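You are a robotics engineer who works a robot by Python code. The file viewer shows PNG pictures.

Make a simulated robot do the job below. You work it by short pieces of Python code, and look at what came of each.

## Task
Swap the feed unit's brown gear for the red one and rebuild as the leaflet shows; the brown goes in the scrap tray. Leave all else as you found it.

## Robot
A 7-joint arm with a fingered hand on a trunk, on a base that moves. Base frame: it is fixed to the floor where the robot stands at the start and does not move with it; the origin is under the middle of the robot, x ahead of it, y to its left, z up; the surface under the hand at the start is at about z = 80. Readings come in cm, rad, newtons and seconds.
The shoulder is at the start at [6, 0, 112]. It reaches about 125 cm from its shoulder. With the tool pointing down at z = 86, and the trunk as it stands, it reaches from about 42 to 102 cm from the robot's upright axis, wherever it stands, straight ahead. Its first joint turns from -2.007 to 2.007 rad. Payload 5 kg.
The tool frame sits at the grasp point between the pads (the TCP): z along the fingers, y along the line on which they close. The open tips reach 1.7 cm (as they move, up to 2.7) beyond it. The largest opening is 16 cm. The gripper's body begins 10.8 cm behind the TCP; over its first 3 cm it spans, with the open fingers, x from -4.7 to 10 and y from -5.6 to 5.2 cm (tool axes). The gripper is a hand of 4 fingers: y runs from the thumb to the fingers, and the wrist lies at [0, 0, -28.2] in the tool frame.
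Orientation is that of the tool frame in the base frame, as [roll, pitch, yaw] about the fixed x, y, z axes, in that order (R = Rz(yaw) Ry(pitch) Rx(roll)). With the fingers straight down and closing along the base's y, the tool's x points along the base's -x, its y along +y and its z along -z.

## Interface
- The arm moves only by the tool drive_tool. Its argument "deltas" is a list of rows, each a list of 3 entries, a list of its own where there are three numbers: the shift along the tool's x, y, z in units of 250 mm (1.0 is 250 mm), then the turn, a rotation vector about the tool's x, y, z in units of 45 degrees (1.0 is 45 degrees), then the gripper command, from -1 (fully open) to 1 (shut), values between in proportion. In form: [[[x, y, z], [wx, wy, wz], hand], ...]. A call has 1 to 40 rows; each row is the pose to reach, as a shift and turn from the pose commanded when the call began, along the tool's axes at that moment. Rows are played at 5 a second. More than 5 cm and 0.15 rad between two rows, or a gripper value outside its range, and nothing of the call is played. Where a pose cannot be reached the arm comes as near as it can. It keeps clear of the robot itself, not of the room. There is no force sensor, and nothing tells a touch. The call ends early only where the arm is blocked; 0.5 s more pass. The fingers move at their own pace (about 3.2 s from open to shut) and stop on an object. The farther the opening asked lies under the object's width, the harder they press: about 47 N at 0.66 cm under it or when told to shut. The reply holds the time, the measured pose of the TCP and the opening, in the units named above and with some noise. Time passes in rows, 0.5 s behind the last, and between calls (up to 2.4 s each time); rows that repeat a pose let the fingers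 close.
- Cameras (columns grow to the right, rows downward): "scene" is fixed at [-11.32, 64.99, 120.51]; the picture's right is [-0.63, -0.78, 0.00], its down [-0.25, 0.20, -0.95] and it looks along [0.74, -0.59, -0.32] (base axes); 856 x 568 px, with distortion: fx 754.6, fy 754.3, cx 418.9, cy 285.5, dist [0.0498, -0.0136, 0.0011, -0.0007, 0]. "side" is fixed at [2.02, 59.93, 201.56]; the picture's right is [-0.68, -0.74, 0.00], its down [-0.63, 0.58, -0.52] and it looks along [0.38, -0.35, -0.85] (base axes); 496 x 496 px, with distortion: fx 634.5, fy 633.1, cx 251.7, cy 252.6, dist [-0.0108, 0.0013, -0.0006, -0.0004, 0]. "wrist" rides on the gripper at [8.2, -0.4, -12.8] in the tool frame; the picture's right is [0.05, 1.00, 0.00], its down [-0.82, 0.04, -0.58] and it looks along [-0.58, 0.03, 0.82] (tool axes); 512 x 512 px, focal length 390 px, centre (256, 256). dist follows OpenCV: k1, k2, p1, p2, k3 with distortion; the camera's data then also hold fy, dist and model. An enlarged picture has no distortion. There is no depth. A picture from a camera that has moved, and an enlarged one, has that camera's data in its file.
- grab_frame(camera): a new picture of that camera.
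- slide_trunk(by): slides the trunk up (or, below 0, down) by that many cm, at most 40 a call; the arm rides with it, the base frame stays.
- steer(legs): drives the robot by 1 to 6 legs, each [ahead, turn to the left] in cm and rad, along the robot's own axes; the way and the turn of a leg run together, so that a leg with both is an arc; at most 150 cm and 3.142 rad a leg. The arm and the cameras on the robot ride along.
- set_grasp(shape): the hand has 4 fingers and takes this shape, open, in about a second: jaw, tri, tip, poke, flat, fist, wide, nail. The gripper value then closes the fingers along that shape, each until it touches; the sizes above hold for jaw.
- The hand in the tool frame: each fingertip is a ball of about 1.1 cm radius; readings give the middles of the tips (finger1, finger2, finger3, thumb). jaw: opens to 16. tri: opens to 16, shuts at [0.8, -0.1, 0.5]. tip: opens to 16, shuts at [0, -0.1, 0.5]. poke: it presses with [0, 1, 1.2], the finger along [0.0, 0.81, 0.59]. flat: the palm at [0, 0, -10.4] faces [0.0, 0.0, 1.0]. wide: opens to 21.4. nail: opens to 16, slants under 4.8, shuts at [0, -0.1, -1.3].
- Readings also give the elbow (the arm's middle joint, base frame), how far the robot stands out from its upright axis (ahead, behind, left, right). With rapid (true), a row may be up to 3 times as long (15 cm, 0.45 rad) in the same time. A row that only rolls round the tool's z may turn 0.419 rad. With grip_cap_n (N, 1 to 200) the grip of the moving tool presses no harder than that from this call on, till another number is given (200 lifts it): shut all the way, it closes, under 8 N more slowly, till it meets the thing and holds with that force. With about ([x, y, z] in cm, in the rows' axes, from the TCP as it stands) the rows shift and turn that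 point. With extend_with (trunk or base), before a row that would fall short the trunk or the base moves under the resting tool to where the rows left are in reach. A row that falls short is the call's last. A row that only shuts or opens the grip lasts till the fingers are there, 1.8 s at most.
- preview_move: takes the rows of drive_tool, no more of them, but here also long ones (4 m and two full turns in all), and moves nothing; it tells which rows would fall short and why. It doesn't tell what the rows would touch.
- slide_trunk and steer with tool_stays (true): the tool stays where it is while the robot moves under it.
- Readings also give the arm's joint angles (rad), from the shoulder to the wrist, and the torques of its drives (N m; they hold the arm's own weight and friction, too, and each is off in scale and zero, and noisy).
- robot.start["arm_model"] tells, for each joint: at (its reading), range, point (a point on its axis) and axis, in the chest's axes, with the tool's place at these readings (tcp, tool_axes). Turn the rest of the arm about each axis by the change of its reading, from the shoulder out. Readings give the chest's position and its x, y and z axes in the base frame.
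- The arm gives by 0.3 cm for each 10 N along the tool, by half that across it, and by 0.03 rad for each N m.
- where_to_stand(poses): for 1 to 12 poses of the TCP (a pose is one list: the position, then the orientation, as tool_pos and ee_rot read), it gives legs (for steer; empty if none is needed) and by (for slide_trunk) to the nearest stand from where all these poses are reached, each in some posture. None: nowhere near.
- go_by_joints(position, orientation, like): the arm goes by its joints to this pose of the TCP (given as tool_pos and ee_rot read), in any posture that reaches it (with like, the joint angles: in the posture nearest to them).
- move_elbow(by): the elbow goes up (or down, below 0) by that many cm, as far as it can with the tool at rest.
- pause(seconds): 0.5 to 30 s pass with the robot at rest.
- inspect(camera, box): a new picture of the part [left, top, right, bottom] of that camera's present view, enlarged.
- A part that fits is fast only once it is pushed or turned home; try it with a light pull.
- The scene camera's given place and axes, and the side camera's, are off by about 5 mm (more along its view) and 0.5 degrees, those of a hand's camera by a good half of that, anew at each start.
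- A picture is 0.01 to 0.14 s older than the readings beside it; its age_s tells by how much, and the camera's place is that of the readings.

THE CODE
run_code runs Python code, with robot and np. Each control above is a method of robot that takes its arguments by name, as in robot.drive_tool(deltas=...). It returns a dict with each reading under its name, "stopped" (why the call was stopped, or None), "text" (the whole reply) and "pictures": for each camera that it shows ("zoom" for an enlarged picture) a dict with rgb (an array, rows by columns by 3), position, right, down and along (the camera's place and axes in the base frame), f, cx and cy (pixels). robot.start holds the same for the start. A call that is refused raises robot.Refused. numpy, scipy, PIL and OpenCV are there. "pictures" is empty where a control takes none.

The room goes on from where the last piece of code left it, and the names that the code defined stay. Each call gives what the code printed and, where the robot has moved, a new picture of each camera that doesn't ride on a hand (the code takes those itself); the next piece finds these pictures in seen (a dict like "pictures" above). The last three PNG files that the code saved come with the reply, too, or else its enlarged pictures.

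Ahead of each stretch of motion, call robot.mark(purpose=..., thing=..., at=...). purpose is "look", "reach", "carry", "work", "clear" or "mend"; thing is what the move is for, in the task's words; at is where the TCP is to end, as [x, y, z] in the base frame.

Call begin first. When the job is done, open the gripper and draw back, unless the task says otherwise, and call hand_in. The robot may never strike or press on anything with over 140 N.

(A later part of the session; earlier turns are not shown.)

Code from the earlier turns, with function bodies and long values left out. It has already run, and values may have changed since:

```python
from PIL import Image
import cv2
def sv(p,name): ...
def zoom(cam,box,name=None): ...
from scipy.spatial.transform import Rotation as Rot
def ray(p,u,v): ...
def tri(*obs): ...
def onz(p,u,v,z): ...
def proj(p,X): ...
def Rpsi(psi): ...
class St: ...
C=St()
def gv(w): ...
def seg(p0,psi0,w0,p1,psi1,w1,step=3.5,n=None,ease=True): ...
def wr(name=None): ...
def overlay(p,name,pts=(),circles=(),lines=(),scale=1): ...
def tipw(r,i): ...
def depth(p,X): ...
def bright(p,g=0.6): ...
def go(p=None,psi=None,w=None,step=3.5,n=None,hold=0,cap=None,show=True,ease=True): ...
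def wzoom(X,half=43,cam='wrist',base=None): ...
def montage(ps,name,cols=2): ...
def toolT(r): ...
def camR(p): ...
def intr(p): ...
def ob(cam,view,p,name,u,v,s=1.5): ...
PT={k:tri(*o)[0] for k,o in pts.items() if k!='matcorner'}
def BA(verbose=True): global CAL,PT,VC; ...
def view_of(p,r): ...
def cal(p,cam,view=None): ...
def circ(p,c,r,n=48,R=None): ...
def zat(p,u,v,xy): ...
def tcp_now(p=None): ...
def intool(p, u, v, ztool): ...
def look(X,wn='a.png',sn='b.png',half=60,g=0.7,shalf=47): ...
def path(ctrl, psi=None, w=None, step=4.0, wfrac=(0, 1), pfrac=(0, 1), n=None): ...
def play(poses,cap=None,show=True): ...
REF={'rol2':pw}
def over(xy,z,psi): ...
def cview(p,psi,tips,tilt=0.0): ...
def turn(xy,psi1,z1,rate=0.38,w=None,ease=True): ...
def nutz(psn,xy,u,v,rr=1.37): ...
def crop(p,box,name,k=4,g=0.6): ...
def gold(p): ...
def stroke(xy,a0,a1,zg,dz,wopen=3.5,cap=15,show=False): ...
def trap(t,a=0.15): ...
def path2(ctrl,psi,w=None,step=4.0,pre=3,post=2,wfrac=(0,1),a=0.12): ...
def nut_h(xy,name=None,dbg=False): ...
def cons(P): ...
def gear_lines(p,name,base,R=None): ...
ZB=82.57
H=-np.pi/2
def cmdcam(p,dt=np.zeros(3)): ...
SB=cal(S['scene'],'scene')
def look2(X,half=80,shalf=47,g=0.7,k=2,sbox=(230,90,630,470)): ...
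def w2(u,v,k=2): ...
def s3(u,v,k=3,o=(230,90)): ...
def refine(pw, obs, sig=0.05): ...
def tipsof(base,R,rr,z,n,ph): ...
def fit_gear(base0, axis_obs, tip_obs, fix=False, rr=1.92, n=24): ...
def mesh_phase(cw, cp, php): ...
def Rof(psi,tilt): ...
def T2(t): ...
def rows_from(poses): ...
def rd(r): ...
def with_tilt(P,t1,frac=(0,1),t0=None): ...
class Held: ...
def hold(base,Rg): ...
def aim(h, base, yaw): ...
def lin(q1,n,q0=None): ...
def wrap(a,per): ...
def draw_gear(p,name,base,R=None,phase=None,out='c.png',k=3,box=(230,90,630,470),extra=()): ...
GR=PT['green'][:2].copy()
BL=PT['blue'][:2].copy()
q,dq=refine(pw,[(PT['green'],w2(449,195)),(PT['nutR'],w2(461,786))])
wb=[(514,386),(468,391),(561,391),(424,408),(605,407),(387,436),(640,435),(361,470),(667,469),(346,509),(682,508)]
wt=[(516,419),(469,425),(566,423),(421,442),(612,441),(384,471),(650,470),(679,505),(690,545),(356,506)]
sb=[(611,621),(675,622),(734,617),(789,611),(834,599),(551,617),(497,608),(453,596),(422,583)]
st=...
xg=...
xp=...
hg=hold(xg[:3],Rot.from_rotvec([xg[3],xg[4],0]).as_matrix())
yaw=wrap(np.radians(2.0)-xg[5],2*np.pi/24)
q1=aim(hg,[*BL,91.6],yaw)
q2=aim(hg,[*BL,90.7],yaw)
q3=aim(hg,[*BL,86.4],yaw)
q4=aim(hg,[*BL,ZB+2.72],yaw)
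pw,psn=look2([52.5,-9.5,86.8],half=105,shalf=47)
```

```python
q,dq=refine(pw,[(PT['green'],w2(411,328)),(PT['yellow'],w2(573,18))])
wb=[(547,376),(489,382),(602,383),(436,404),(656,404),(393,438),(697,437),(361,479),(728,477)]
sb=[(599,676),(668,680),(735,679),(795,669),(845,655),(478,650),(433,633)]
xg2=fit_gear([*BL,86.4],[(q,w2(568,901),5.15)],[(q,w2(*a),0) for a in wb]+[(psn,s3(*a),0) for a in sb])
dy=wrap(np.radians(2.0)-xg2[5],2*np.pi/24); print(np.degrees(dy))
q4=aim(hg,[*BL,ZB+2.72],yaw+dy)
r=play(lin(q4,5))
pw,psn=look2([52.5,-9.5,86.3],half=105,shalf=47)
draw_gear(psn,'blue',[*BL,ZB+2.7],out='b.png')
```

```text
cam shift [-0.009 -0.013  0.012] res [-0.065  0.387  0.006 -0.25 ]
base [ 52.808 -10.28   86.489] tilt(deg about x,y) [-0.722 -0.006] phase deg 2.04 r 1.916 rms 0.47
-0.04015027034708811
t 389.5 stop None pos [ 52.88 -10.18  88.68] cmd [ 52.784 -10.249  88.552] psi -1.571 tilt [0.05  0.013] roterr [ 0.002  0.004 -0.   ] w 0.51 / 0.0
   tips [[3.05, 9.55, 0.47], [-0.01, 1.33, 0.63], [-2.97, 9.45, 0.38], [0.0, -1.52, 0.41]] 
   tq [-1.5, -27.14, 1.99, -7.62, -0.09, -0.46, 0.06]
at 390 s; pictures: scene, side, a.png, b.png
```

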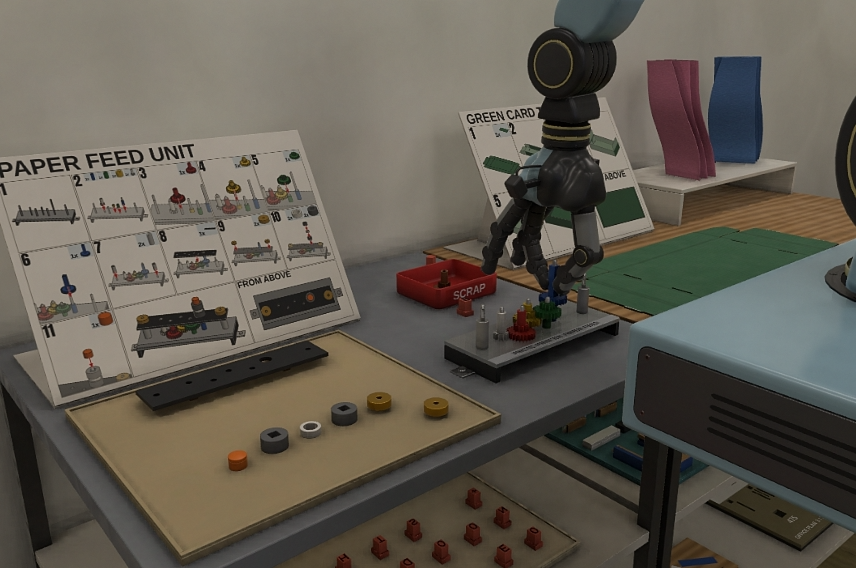

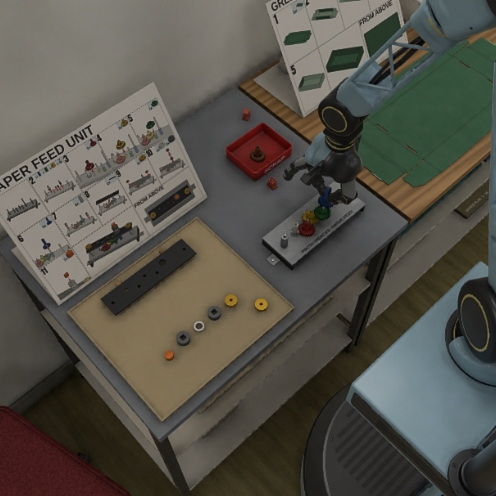

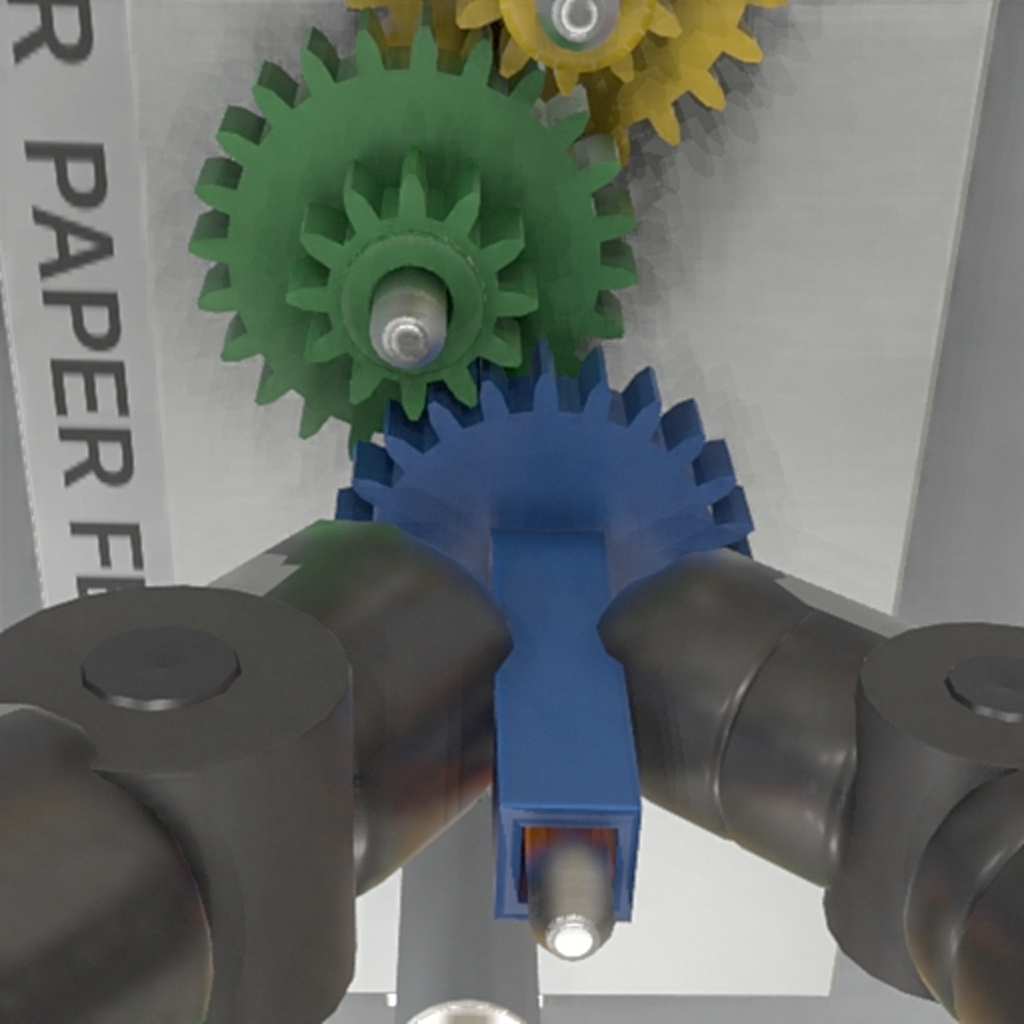

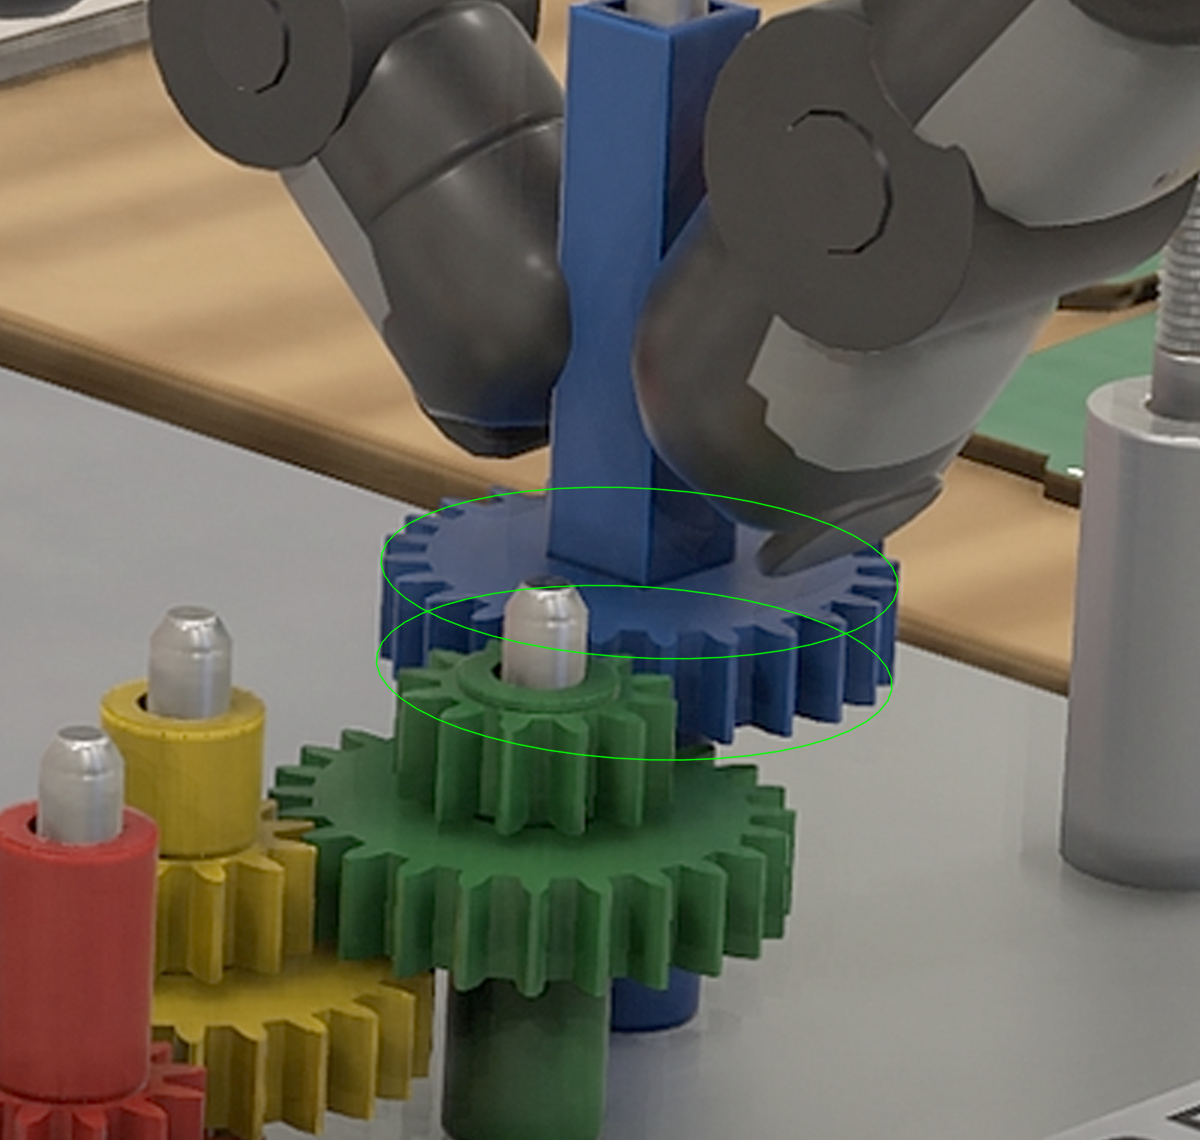

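```python
pw,psn=look2([52.8,-10.3,86.5],half=110,shalf=60,sbox=(0,0,856,568),k=1)
```

```text
at 390 s; pictures: a.png, b.png
```

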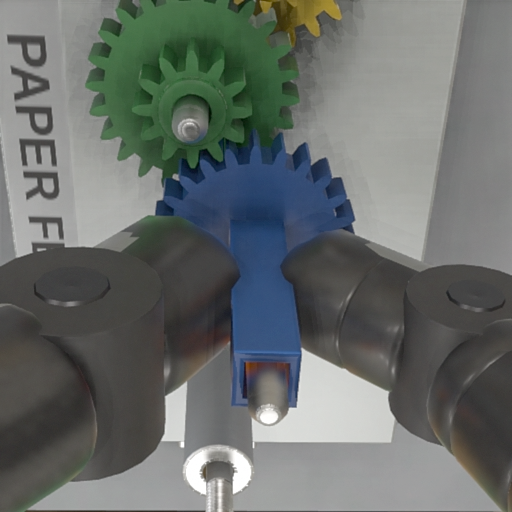

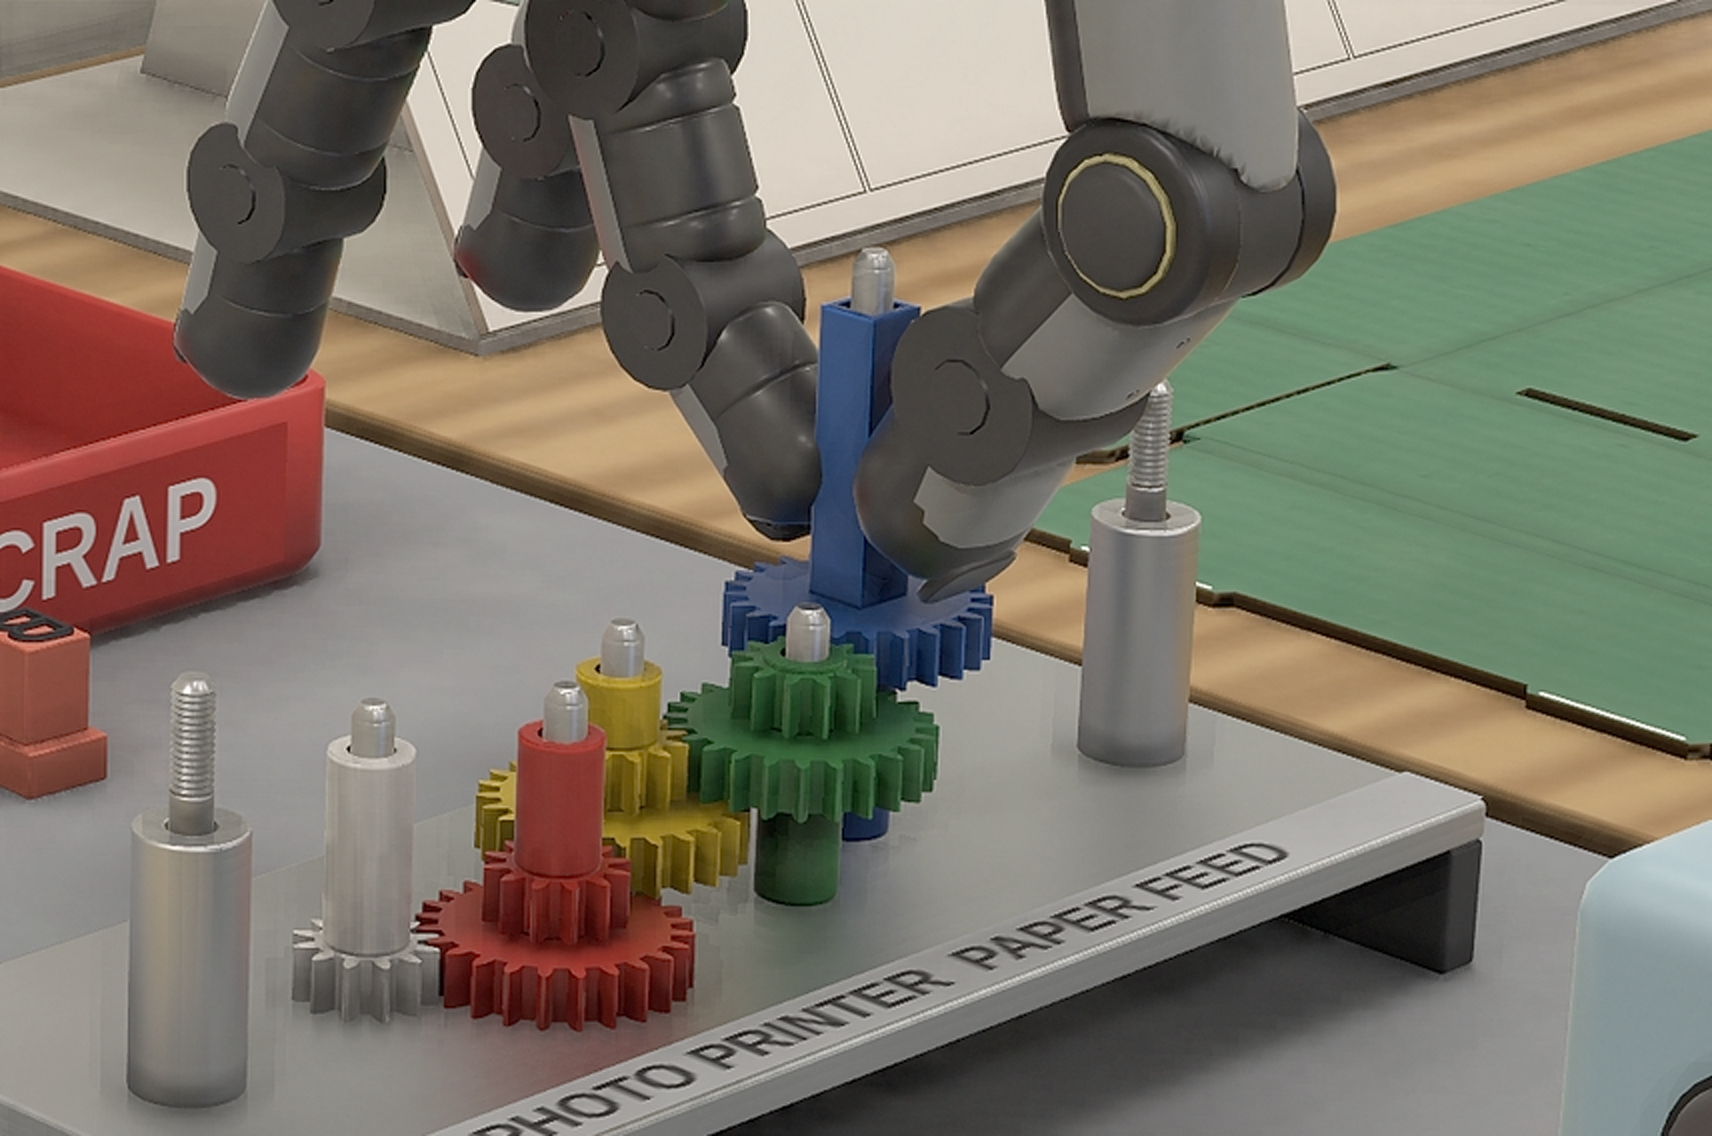

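```python
robot.mark(purpose='clear',thing='blue gear',at=[52.8,-10.25,95.5])
P=[(C.p.copy(),C.psi,2.6,T2(C.tilt))]
p0=C.p.copy()
for z,w,tf in [(89.3,2.9,0),(91.0,3.4,0.1),(93.3,4.2,0.5),(95.0,5.2,0.9),(95.6,6.0,1)]:
    P.append((np.array([p0[0],p0[1],z]),H,w,T2(C.tilt)*(1-tf)))
play(P)
pw,psn=look2([52.8,-10.3,86.5],half=80,shalf=60,sbox=(0,0,856,568),k=1)
print(C.tilt)
```

```text
t 392.2 stop None pos [ 52.84 -10.14  95.64] cmd [ 52.784 -10.249  95.6  ] psi -1.571 tilt [0. 0.] roterr [ 0.002 -0.002  0.   ] w 5.79 / 6.0
   tips [[3.0, 12.51, -1.57], [0.0, 4.02, 0.55], [-2.97, 12.41, -1.53], [-0.02, -4.08, 0.38]] 
   tq [-2.29, -23.18, 1.86, -9.83, -0.16, -0.21, 0.03]
[0. 0.]
at 392 s; pictures: scene, side, a.png, b.png
```

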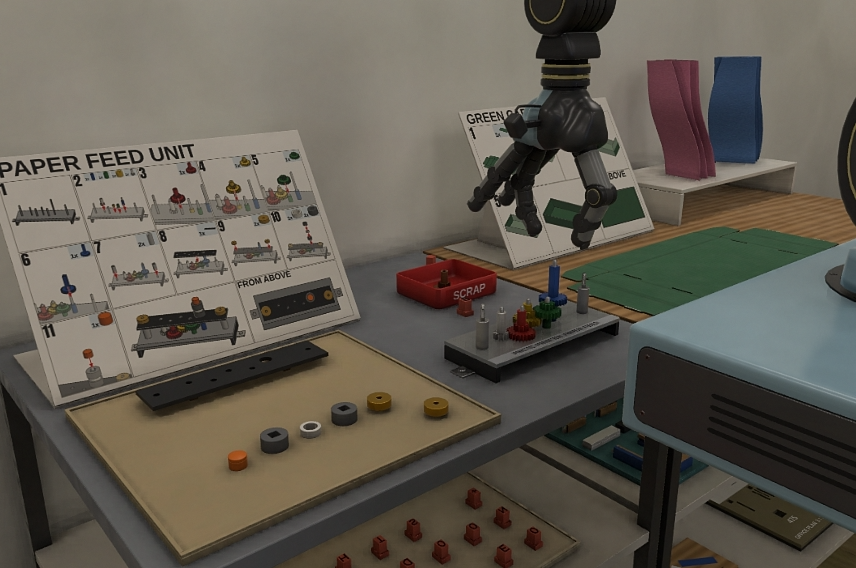

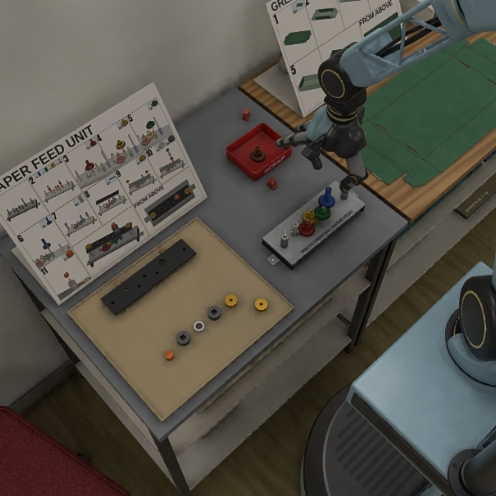

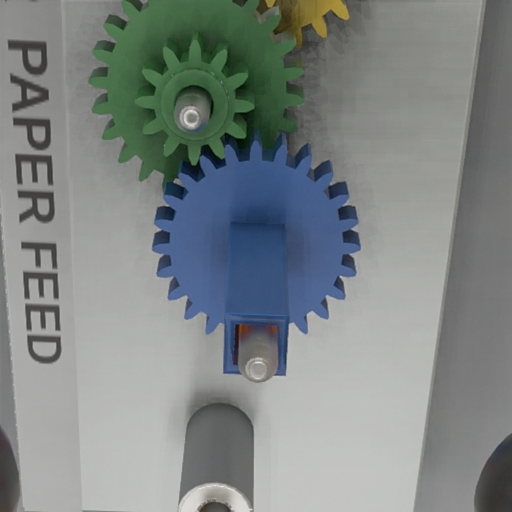

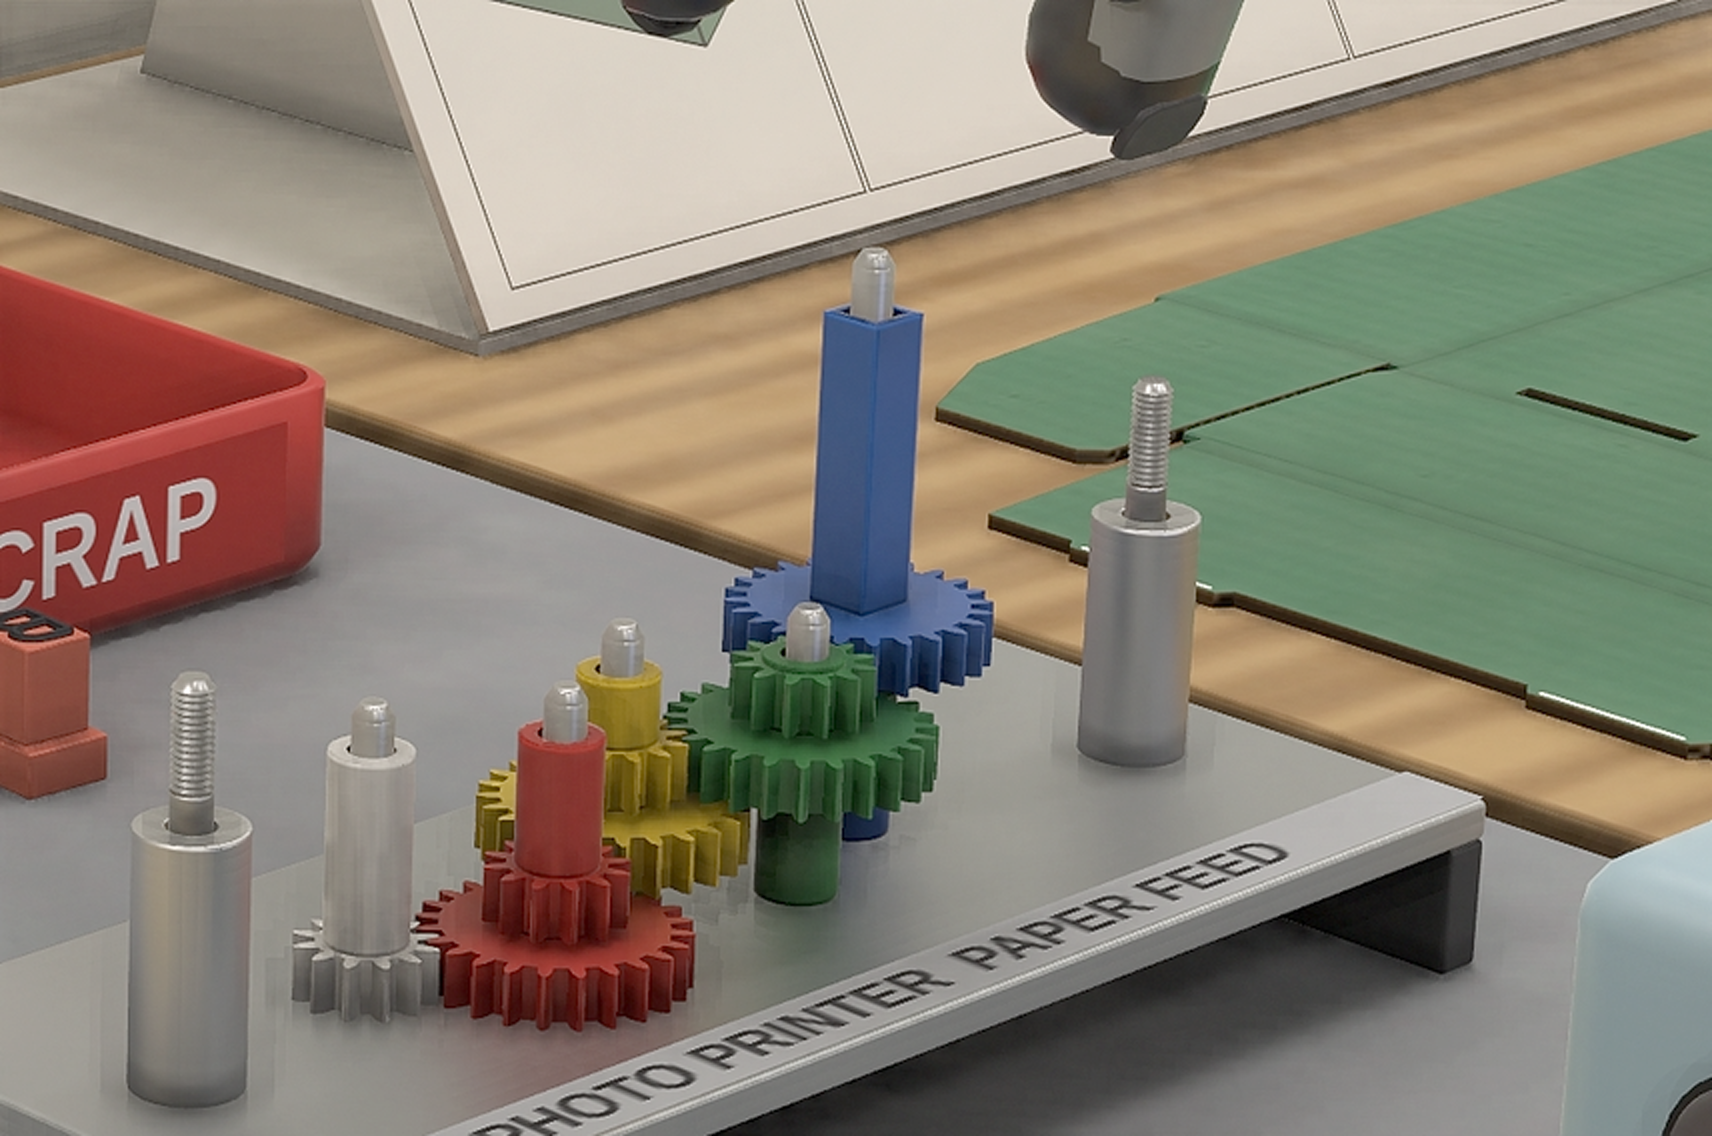

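```python
print('shaft top z', zat(psn,878/2,322/2,[52.816-0.52,-10.285+0.52]), 'disc top', zat(psn,863/2,613/2,[52.816-0.52,-10.285+0.52]))
b=cmdcam(wr()); pz=cmdcam(wzoom([52.816,-10.285,89],43,'wrist',b)); crop(pz,(0,0,512,512),'a.png',k=2,g=0.7); PZ=pz
REF['blue_in']=(pz,b)
ps=cal(wzoom([66.5,30,82.3],95,'scene',SB),'scene'); crop(ps,(0,0,856,568),'b.png',k=2,g=0.6); PS=ps
print(type(REF['plate']), len(REF['plate']), REF.keys())
print([k for k in REF['plate']] if isinstance(REF['plate'],dict) else [type(x) for x in REF['plate']])
print([k for k in REF['plate_up']] if isinstance(REF['plate_up'],dict) else [type(x) for x in REF['plate_up']])
```

```text
shaft top z 90.4968537027225 disc top 86.13119993922128
<class 'tuple'> 2 dict_keys(['rol2', 'rol2_up', 'spacer', 'rol1', 'rol1_up', 'plate', 'plate_up', 'blue0', 'blue', 'blue_up', 'green0', 'green', 'green_up', 'yellow', 'yellow_up', 'brown0', 'brown_up', 'blue_in'])
[<class 'dict'>, <class 'dict'>]
[<class 'dict'>, <class 'dict'>, <class 'numpy.ndarray'>]
at 392 s; pictures: a.png, b.png
```

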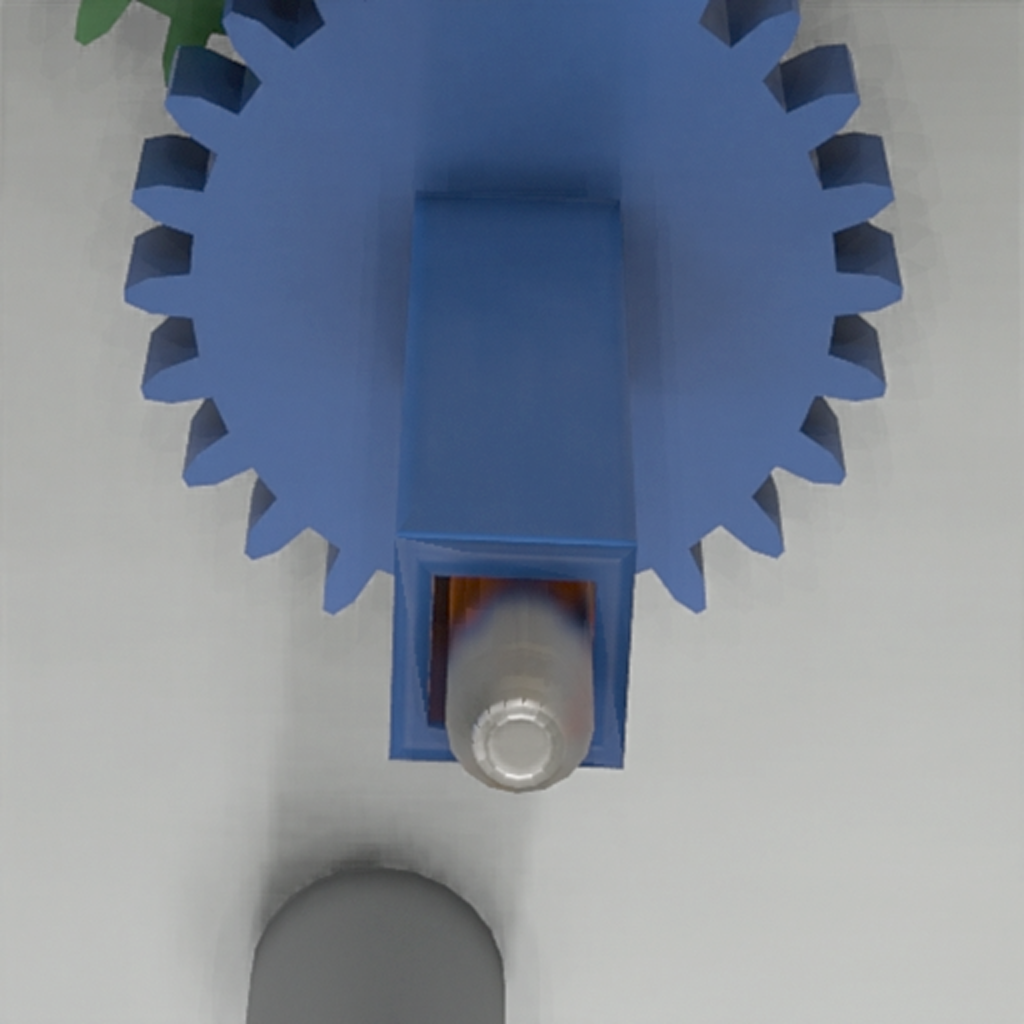

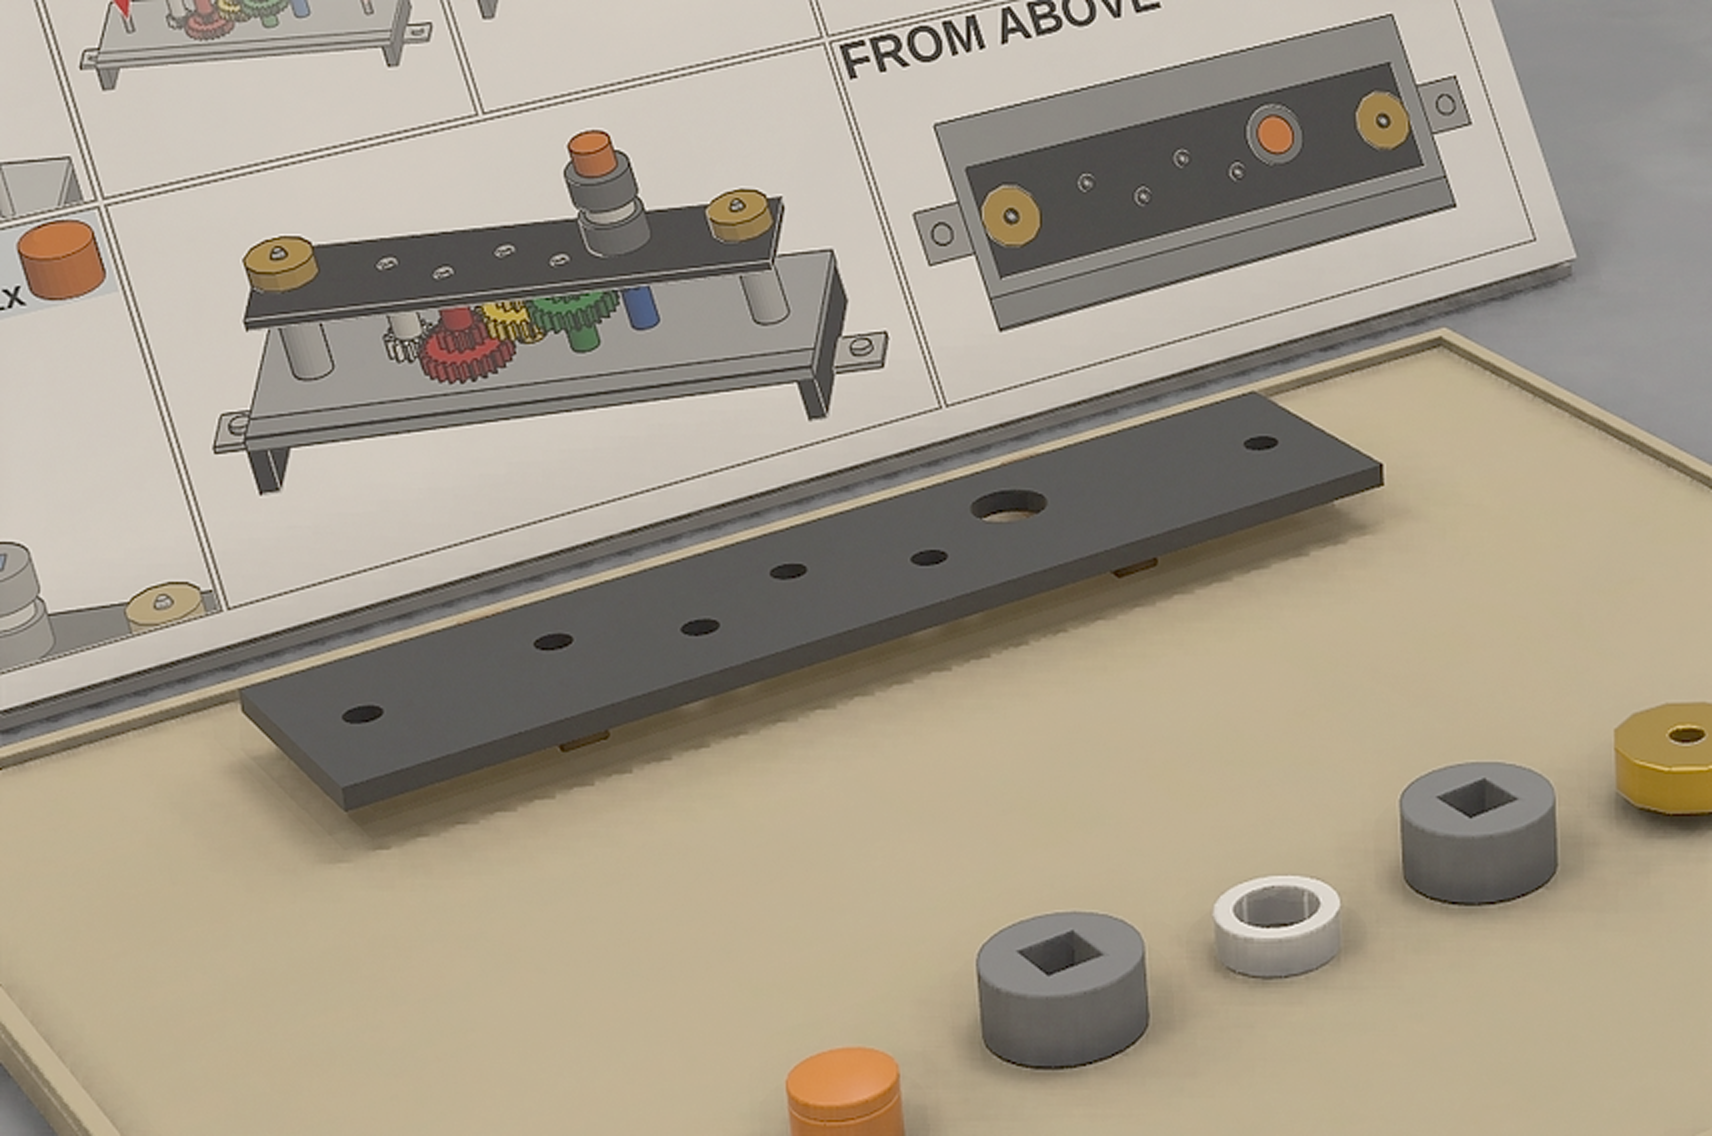

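```python
cs=[(396,537),(636,544),(624,768),(390,758)]
for z in (90.35,90.4,90.5):
    Q=np.array([onz(PZ,*w2(*c),z) for c in cs]); print(z,Q.mean(0),np.linalg.norm(np.diff(np.r_[Q,Q[:1]],axis=0),axis=1), [round(np.degrees(np.arctan2(*(Q[(i+1)%4]-Q[i])[[1,0]])),2) for i in range(4)])
print('pin top',onz(PZ,*w2(519,747),91.31))
print(tri((PZ,*w2(396,537)),(psn,878/2,322/2)))
print([type(x) for x in REF['blue0']])
r0=REF['blue0'][1]
print(np.asarray(r0['rgb']).shape, r0['f'], r0['cx'],r0['cy'], psn['f'])
X=[52.816,-10.285,88.5]
ims=[]
for p in (r0,cal(wzoom(X,47,'scene',SB),'scene')):
    u,v=proj(p,X); k=6*754/p['f']*2
    M=np.array([[k,0,300-k*u],[0,k,450-k*v]])
    ims.append(cv2.warpAffine(np.asarray(bright(p,0.7)['rgb']).astype(np.uint8),M,(600,900),flags=cv2.INTER_CUBIC))
Image.fromarray(np.hstack(ims)).save('a.png')
for nm,uv,z in [('NL',(343,788),82.31),('FL',(242,692),82.31),('FR',(1257,392),82.31),('NR',(1383,463),82.31),('hL',(362,714),82.31),('hR',(1260,443),82.31),('hB',(1009,505),82.31)]:
    print(nm,onz(PS,*w2(*uv),z))
```

```text
90.35 [ 52.842 -10.341  90.35 ] [0.989 1.004 0.994 0.989] [np.float64(1.2), np.float64(-89.3), np.float64(-179.67), np.float64(90.42)]
90.4 [ 52.841 -10.319  90.4  ] [0.987 1.002 0.992 0.986] [np.float64(1.2), np.float64(-89.3), np.float64(-179.67), np.float64(90.42)]
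90.5 [ 52.84  -10.275  90.5  ] [0.981 0.996 0.986 0.981] [np.float64(1.2), np.float64(-89.3), np.float64(-179.67), np.float64(90.42)]
pin top [ 52.879 -10.318  91.31 ]
(array([52.324, -9.829, 90.466]), [0.03, 0.03])
[<class 'dict'>, <class 'dict'>]
(569, 856, 3) 3899.4 -260.4 281.7 3576.4
NL [63.837 41.202 82.31 ]
FL [68.862 41.247 82.31 ]
FR [69.023 18.964 82.31 ]
NR [63.997 18.921 82.31 ]
hL [66.499 39.837 82.31 ]
hR [66.577 20.361 82.31 ]
hB [67.165 25.996 82.31 ]
at 392 s; pictures: a.png
```

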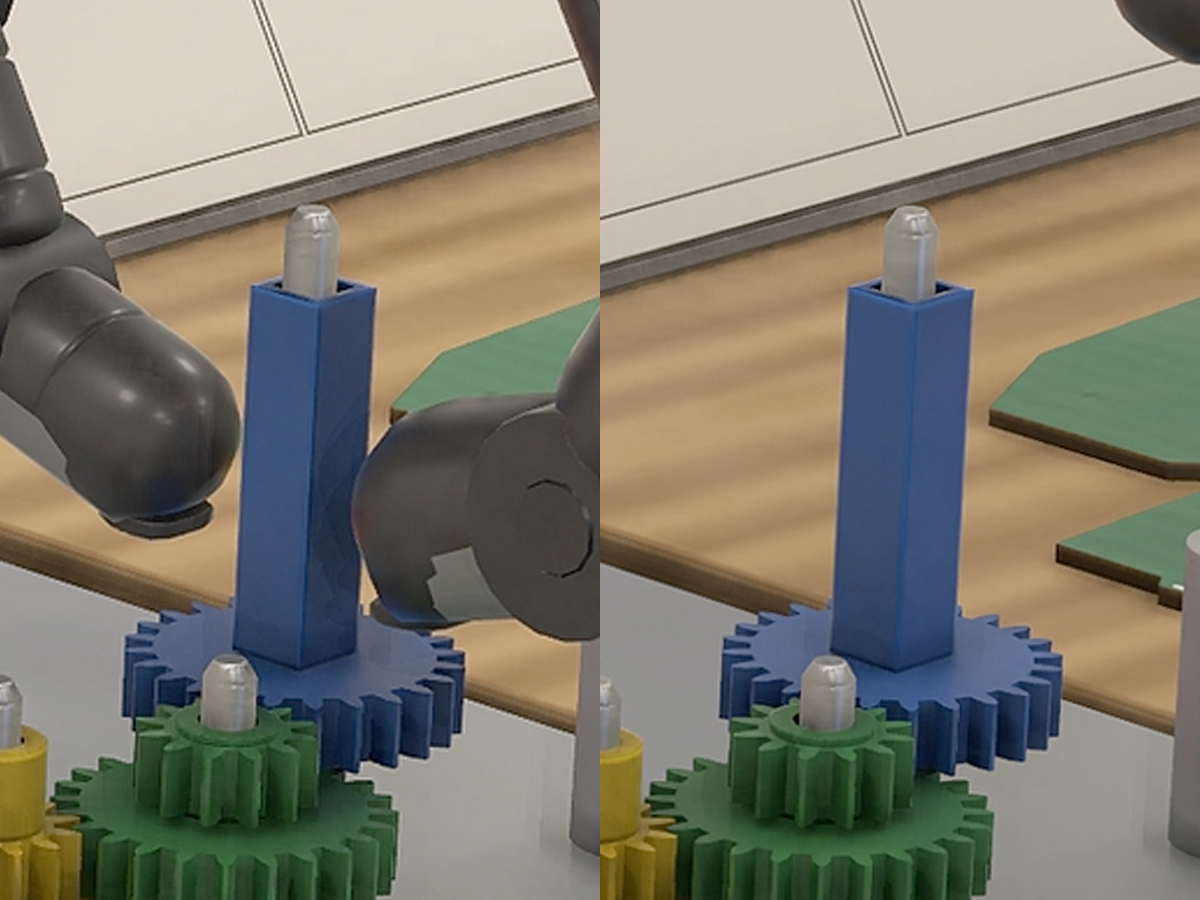

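```python
gp=np.array([66.55,30.07,82.72])
robot.mark(purpose='reach',thing='top plate',at=gp.tolist())
r=robot.set_grasp(shape='jaw'); C.w=16.0; C.tilt=np.zeros(2)
P=path([[56,2,96],[66.55,27,93.5],[66.55,30.07,88],gp],H,6.0,step=4.0,wfrac=(0,0.55))
print(len(P)); play(P,cap=25)
pw,psn=look2([66.5,30,82.3],half=150,shalf=95,sbox=(0,0,856,568),k=1)
```

```text
19
t 397.3 stop None pos [66.58 30.23 82.66] cmd [66.55 30.07 82.72] psi -1.571 tilt [0. 0.] roterr [ 0.    -0.002  0.   ] w 5.96 / 6.0
   tips [[3.05, 3.97, 0.61], [-0.02, 3.96, 0.66], [-2.97, 4.02, 0.56], [0.02, -4.23, 0.36]] 
   tq [-1.68, -40.12, 4.6, -9.51, -0.18, -0.33, -0.01]
at 397 s; pictures: scene, side, a.png, b.png
```

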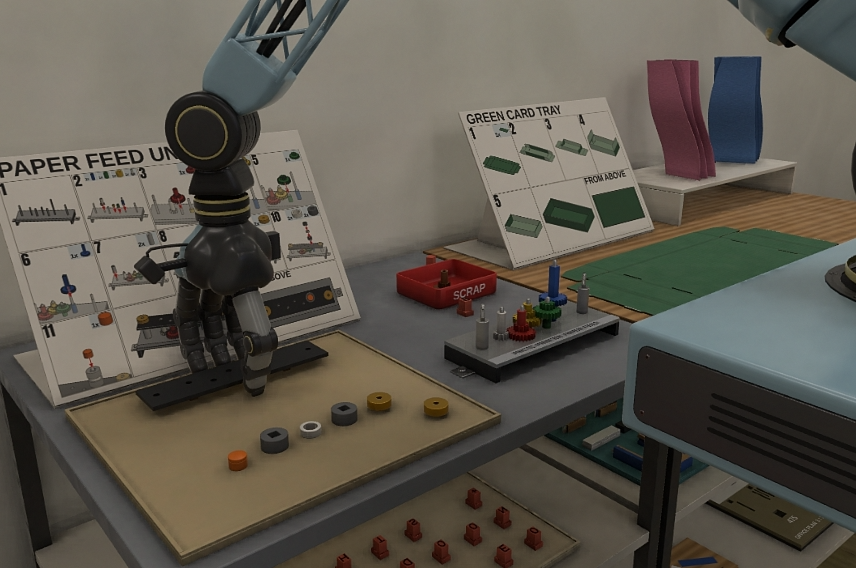

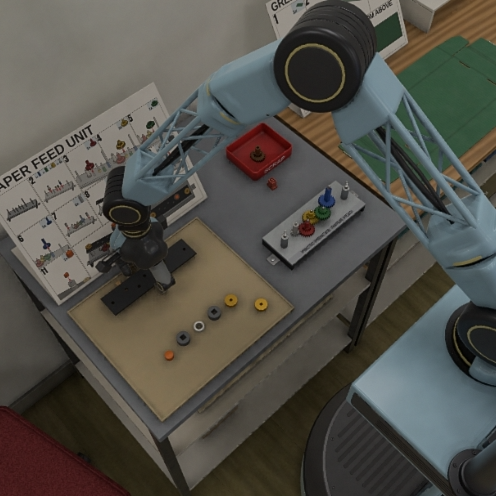

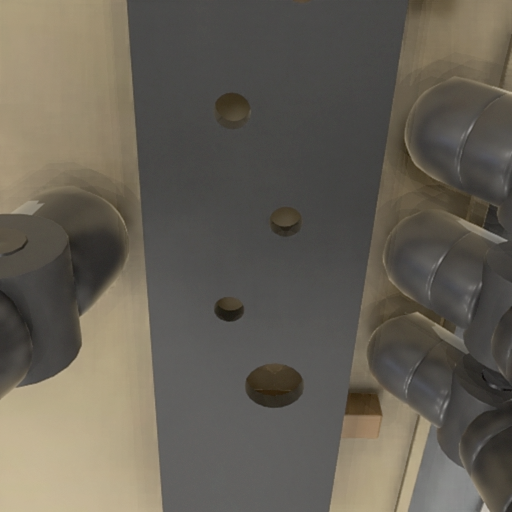

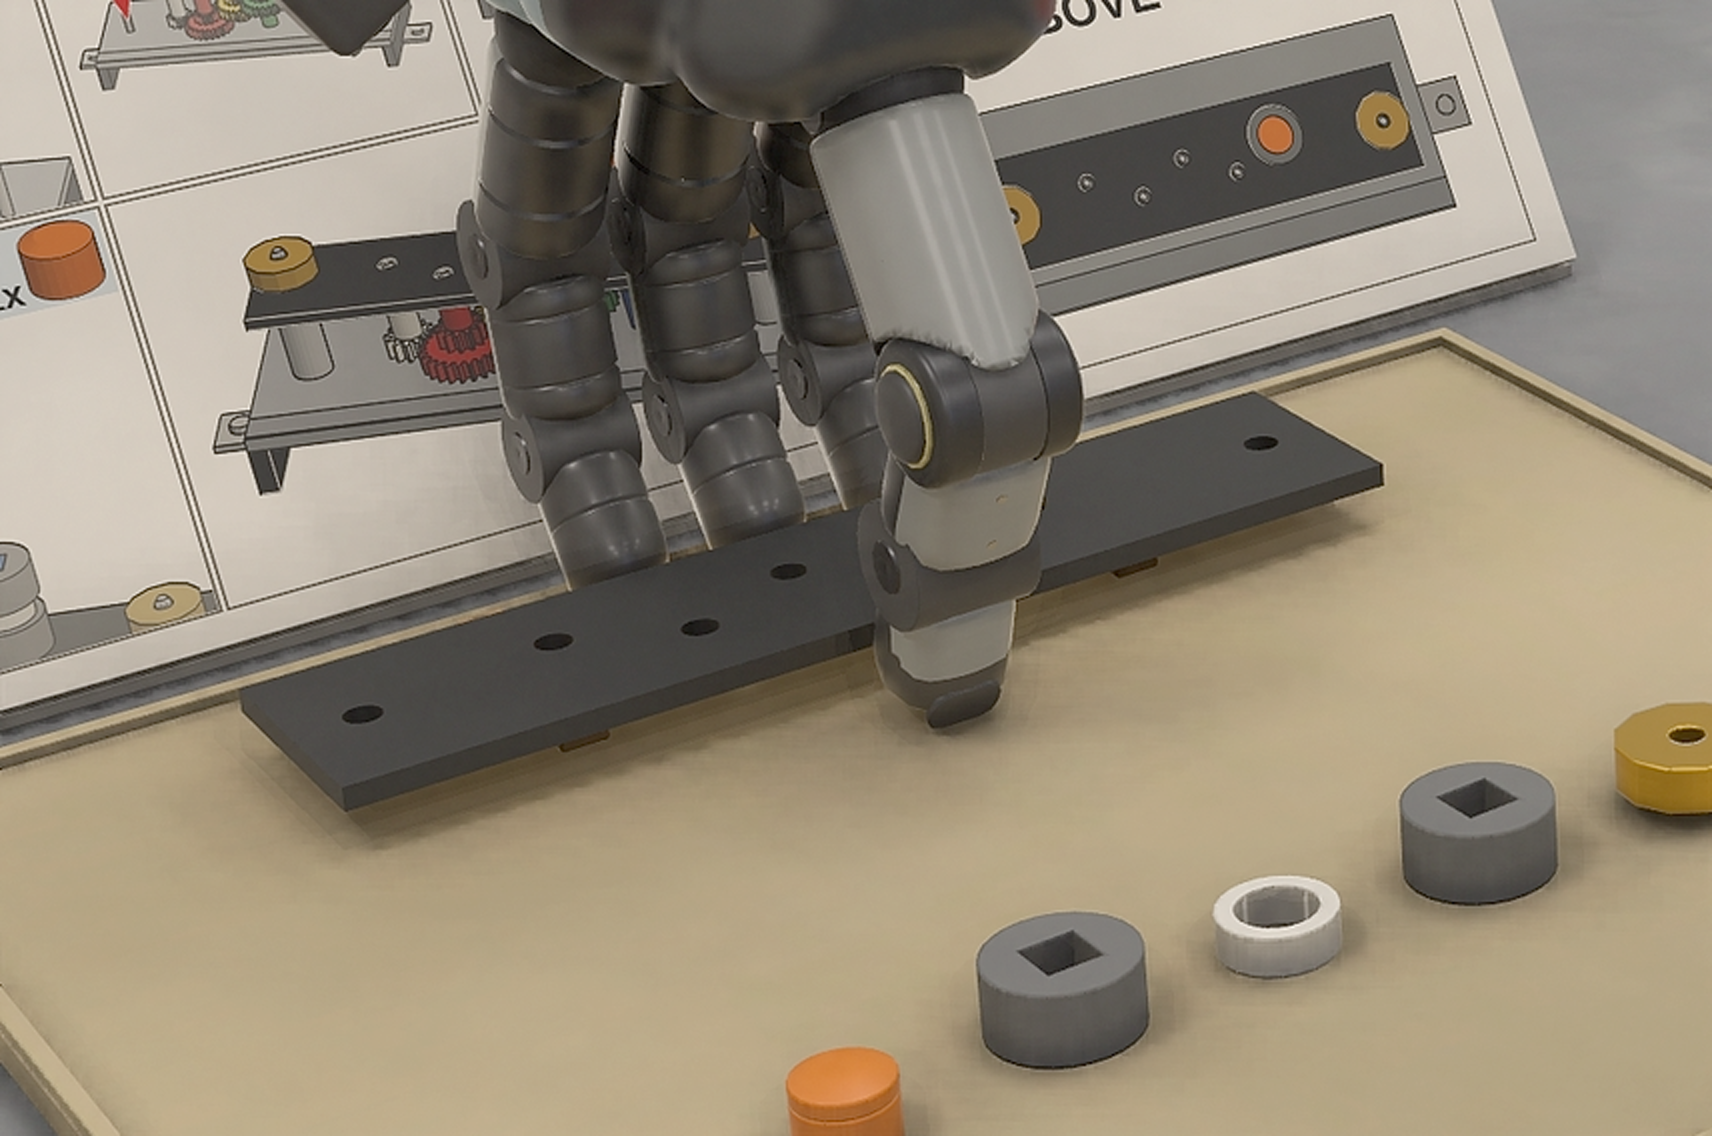

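```python
go(w=0,n=1,cap=25)
hp=np.array([52.25,-6.22,92.8])
robot.mark(purpose='carry',thing='top plate',at=[52.25,-6.22,87.2])
P=path([[66.55,30.07,88],[61,20,94.2],[52.25,-6.22,94.2],hp],H,0,step=3.6)
print(len(P)); play(P,cap=25)
b=cmdcam(wr()); crop(b,(0,0,512,512),'a.png',k=2,g=0.7)
ps=cal(wzoom([52.2,-6.2,89],90,'scene',SB),'scene'); crop(ps,(0,0,856,568),'b.png',k=2,g=0.6); PS=ps; B=b
```

```text
t 398.4 stop None pos [66.6  30.24 82.67] cmd [66.55 30.07 82.72] psi -1.571 tilt [0. 0.] roterr [ 0.002 -0.004  0.   ] w 4.67 / 0.0
   tips [[2.99, 3.4, 0.54], [-0.01, 3.41, 0.62], [-2.98, 3.41, 0.61], [0.03, -3.63, 0.4]] 
   tq [-1.97, -41.16, 4.98, -9.44, -0.05, -0.24, -0.01]
19
t 402.6 stop None pos [52.21 -6.08 92.71] cmd [52.25 -6.22 92.8 ] psi -1.571 tilt [0. 0.] roterr [0.001 0.005 0.003] w 4.62 / 0.0
   tips [[3.02, 3.26, 0.63], [-0.01, 3.41, 0.62], [-2.98, 3.41, 0.61], [0.03, -3.63, 0.4]] 
   tq [-2.48, -25.9, 2.24, -8.59, -0.23, -0.25, 0.08]
at 403 s; pictures: scene, side, a.png, b.png
```

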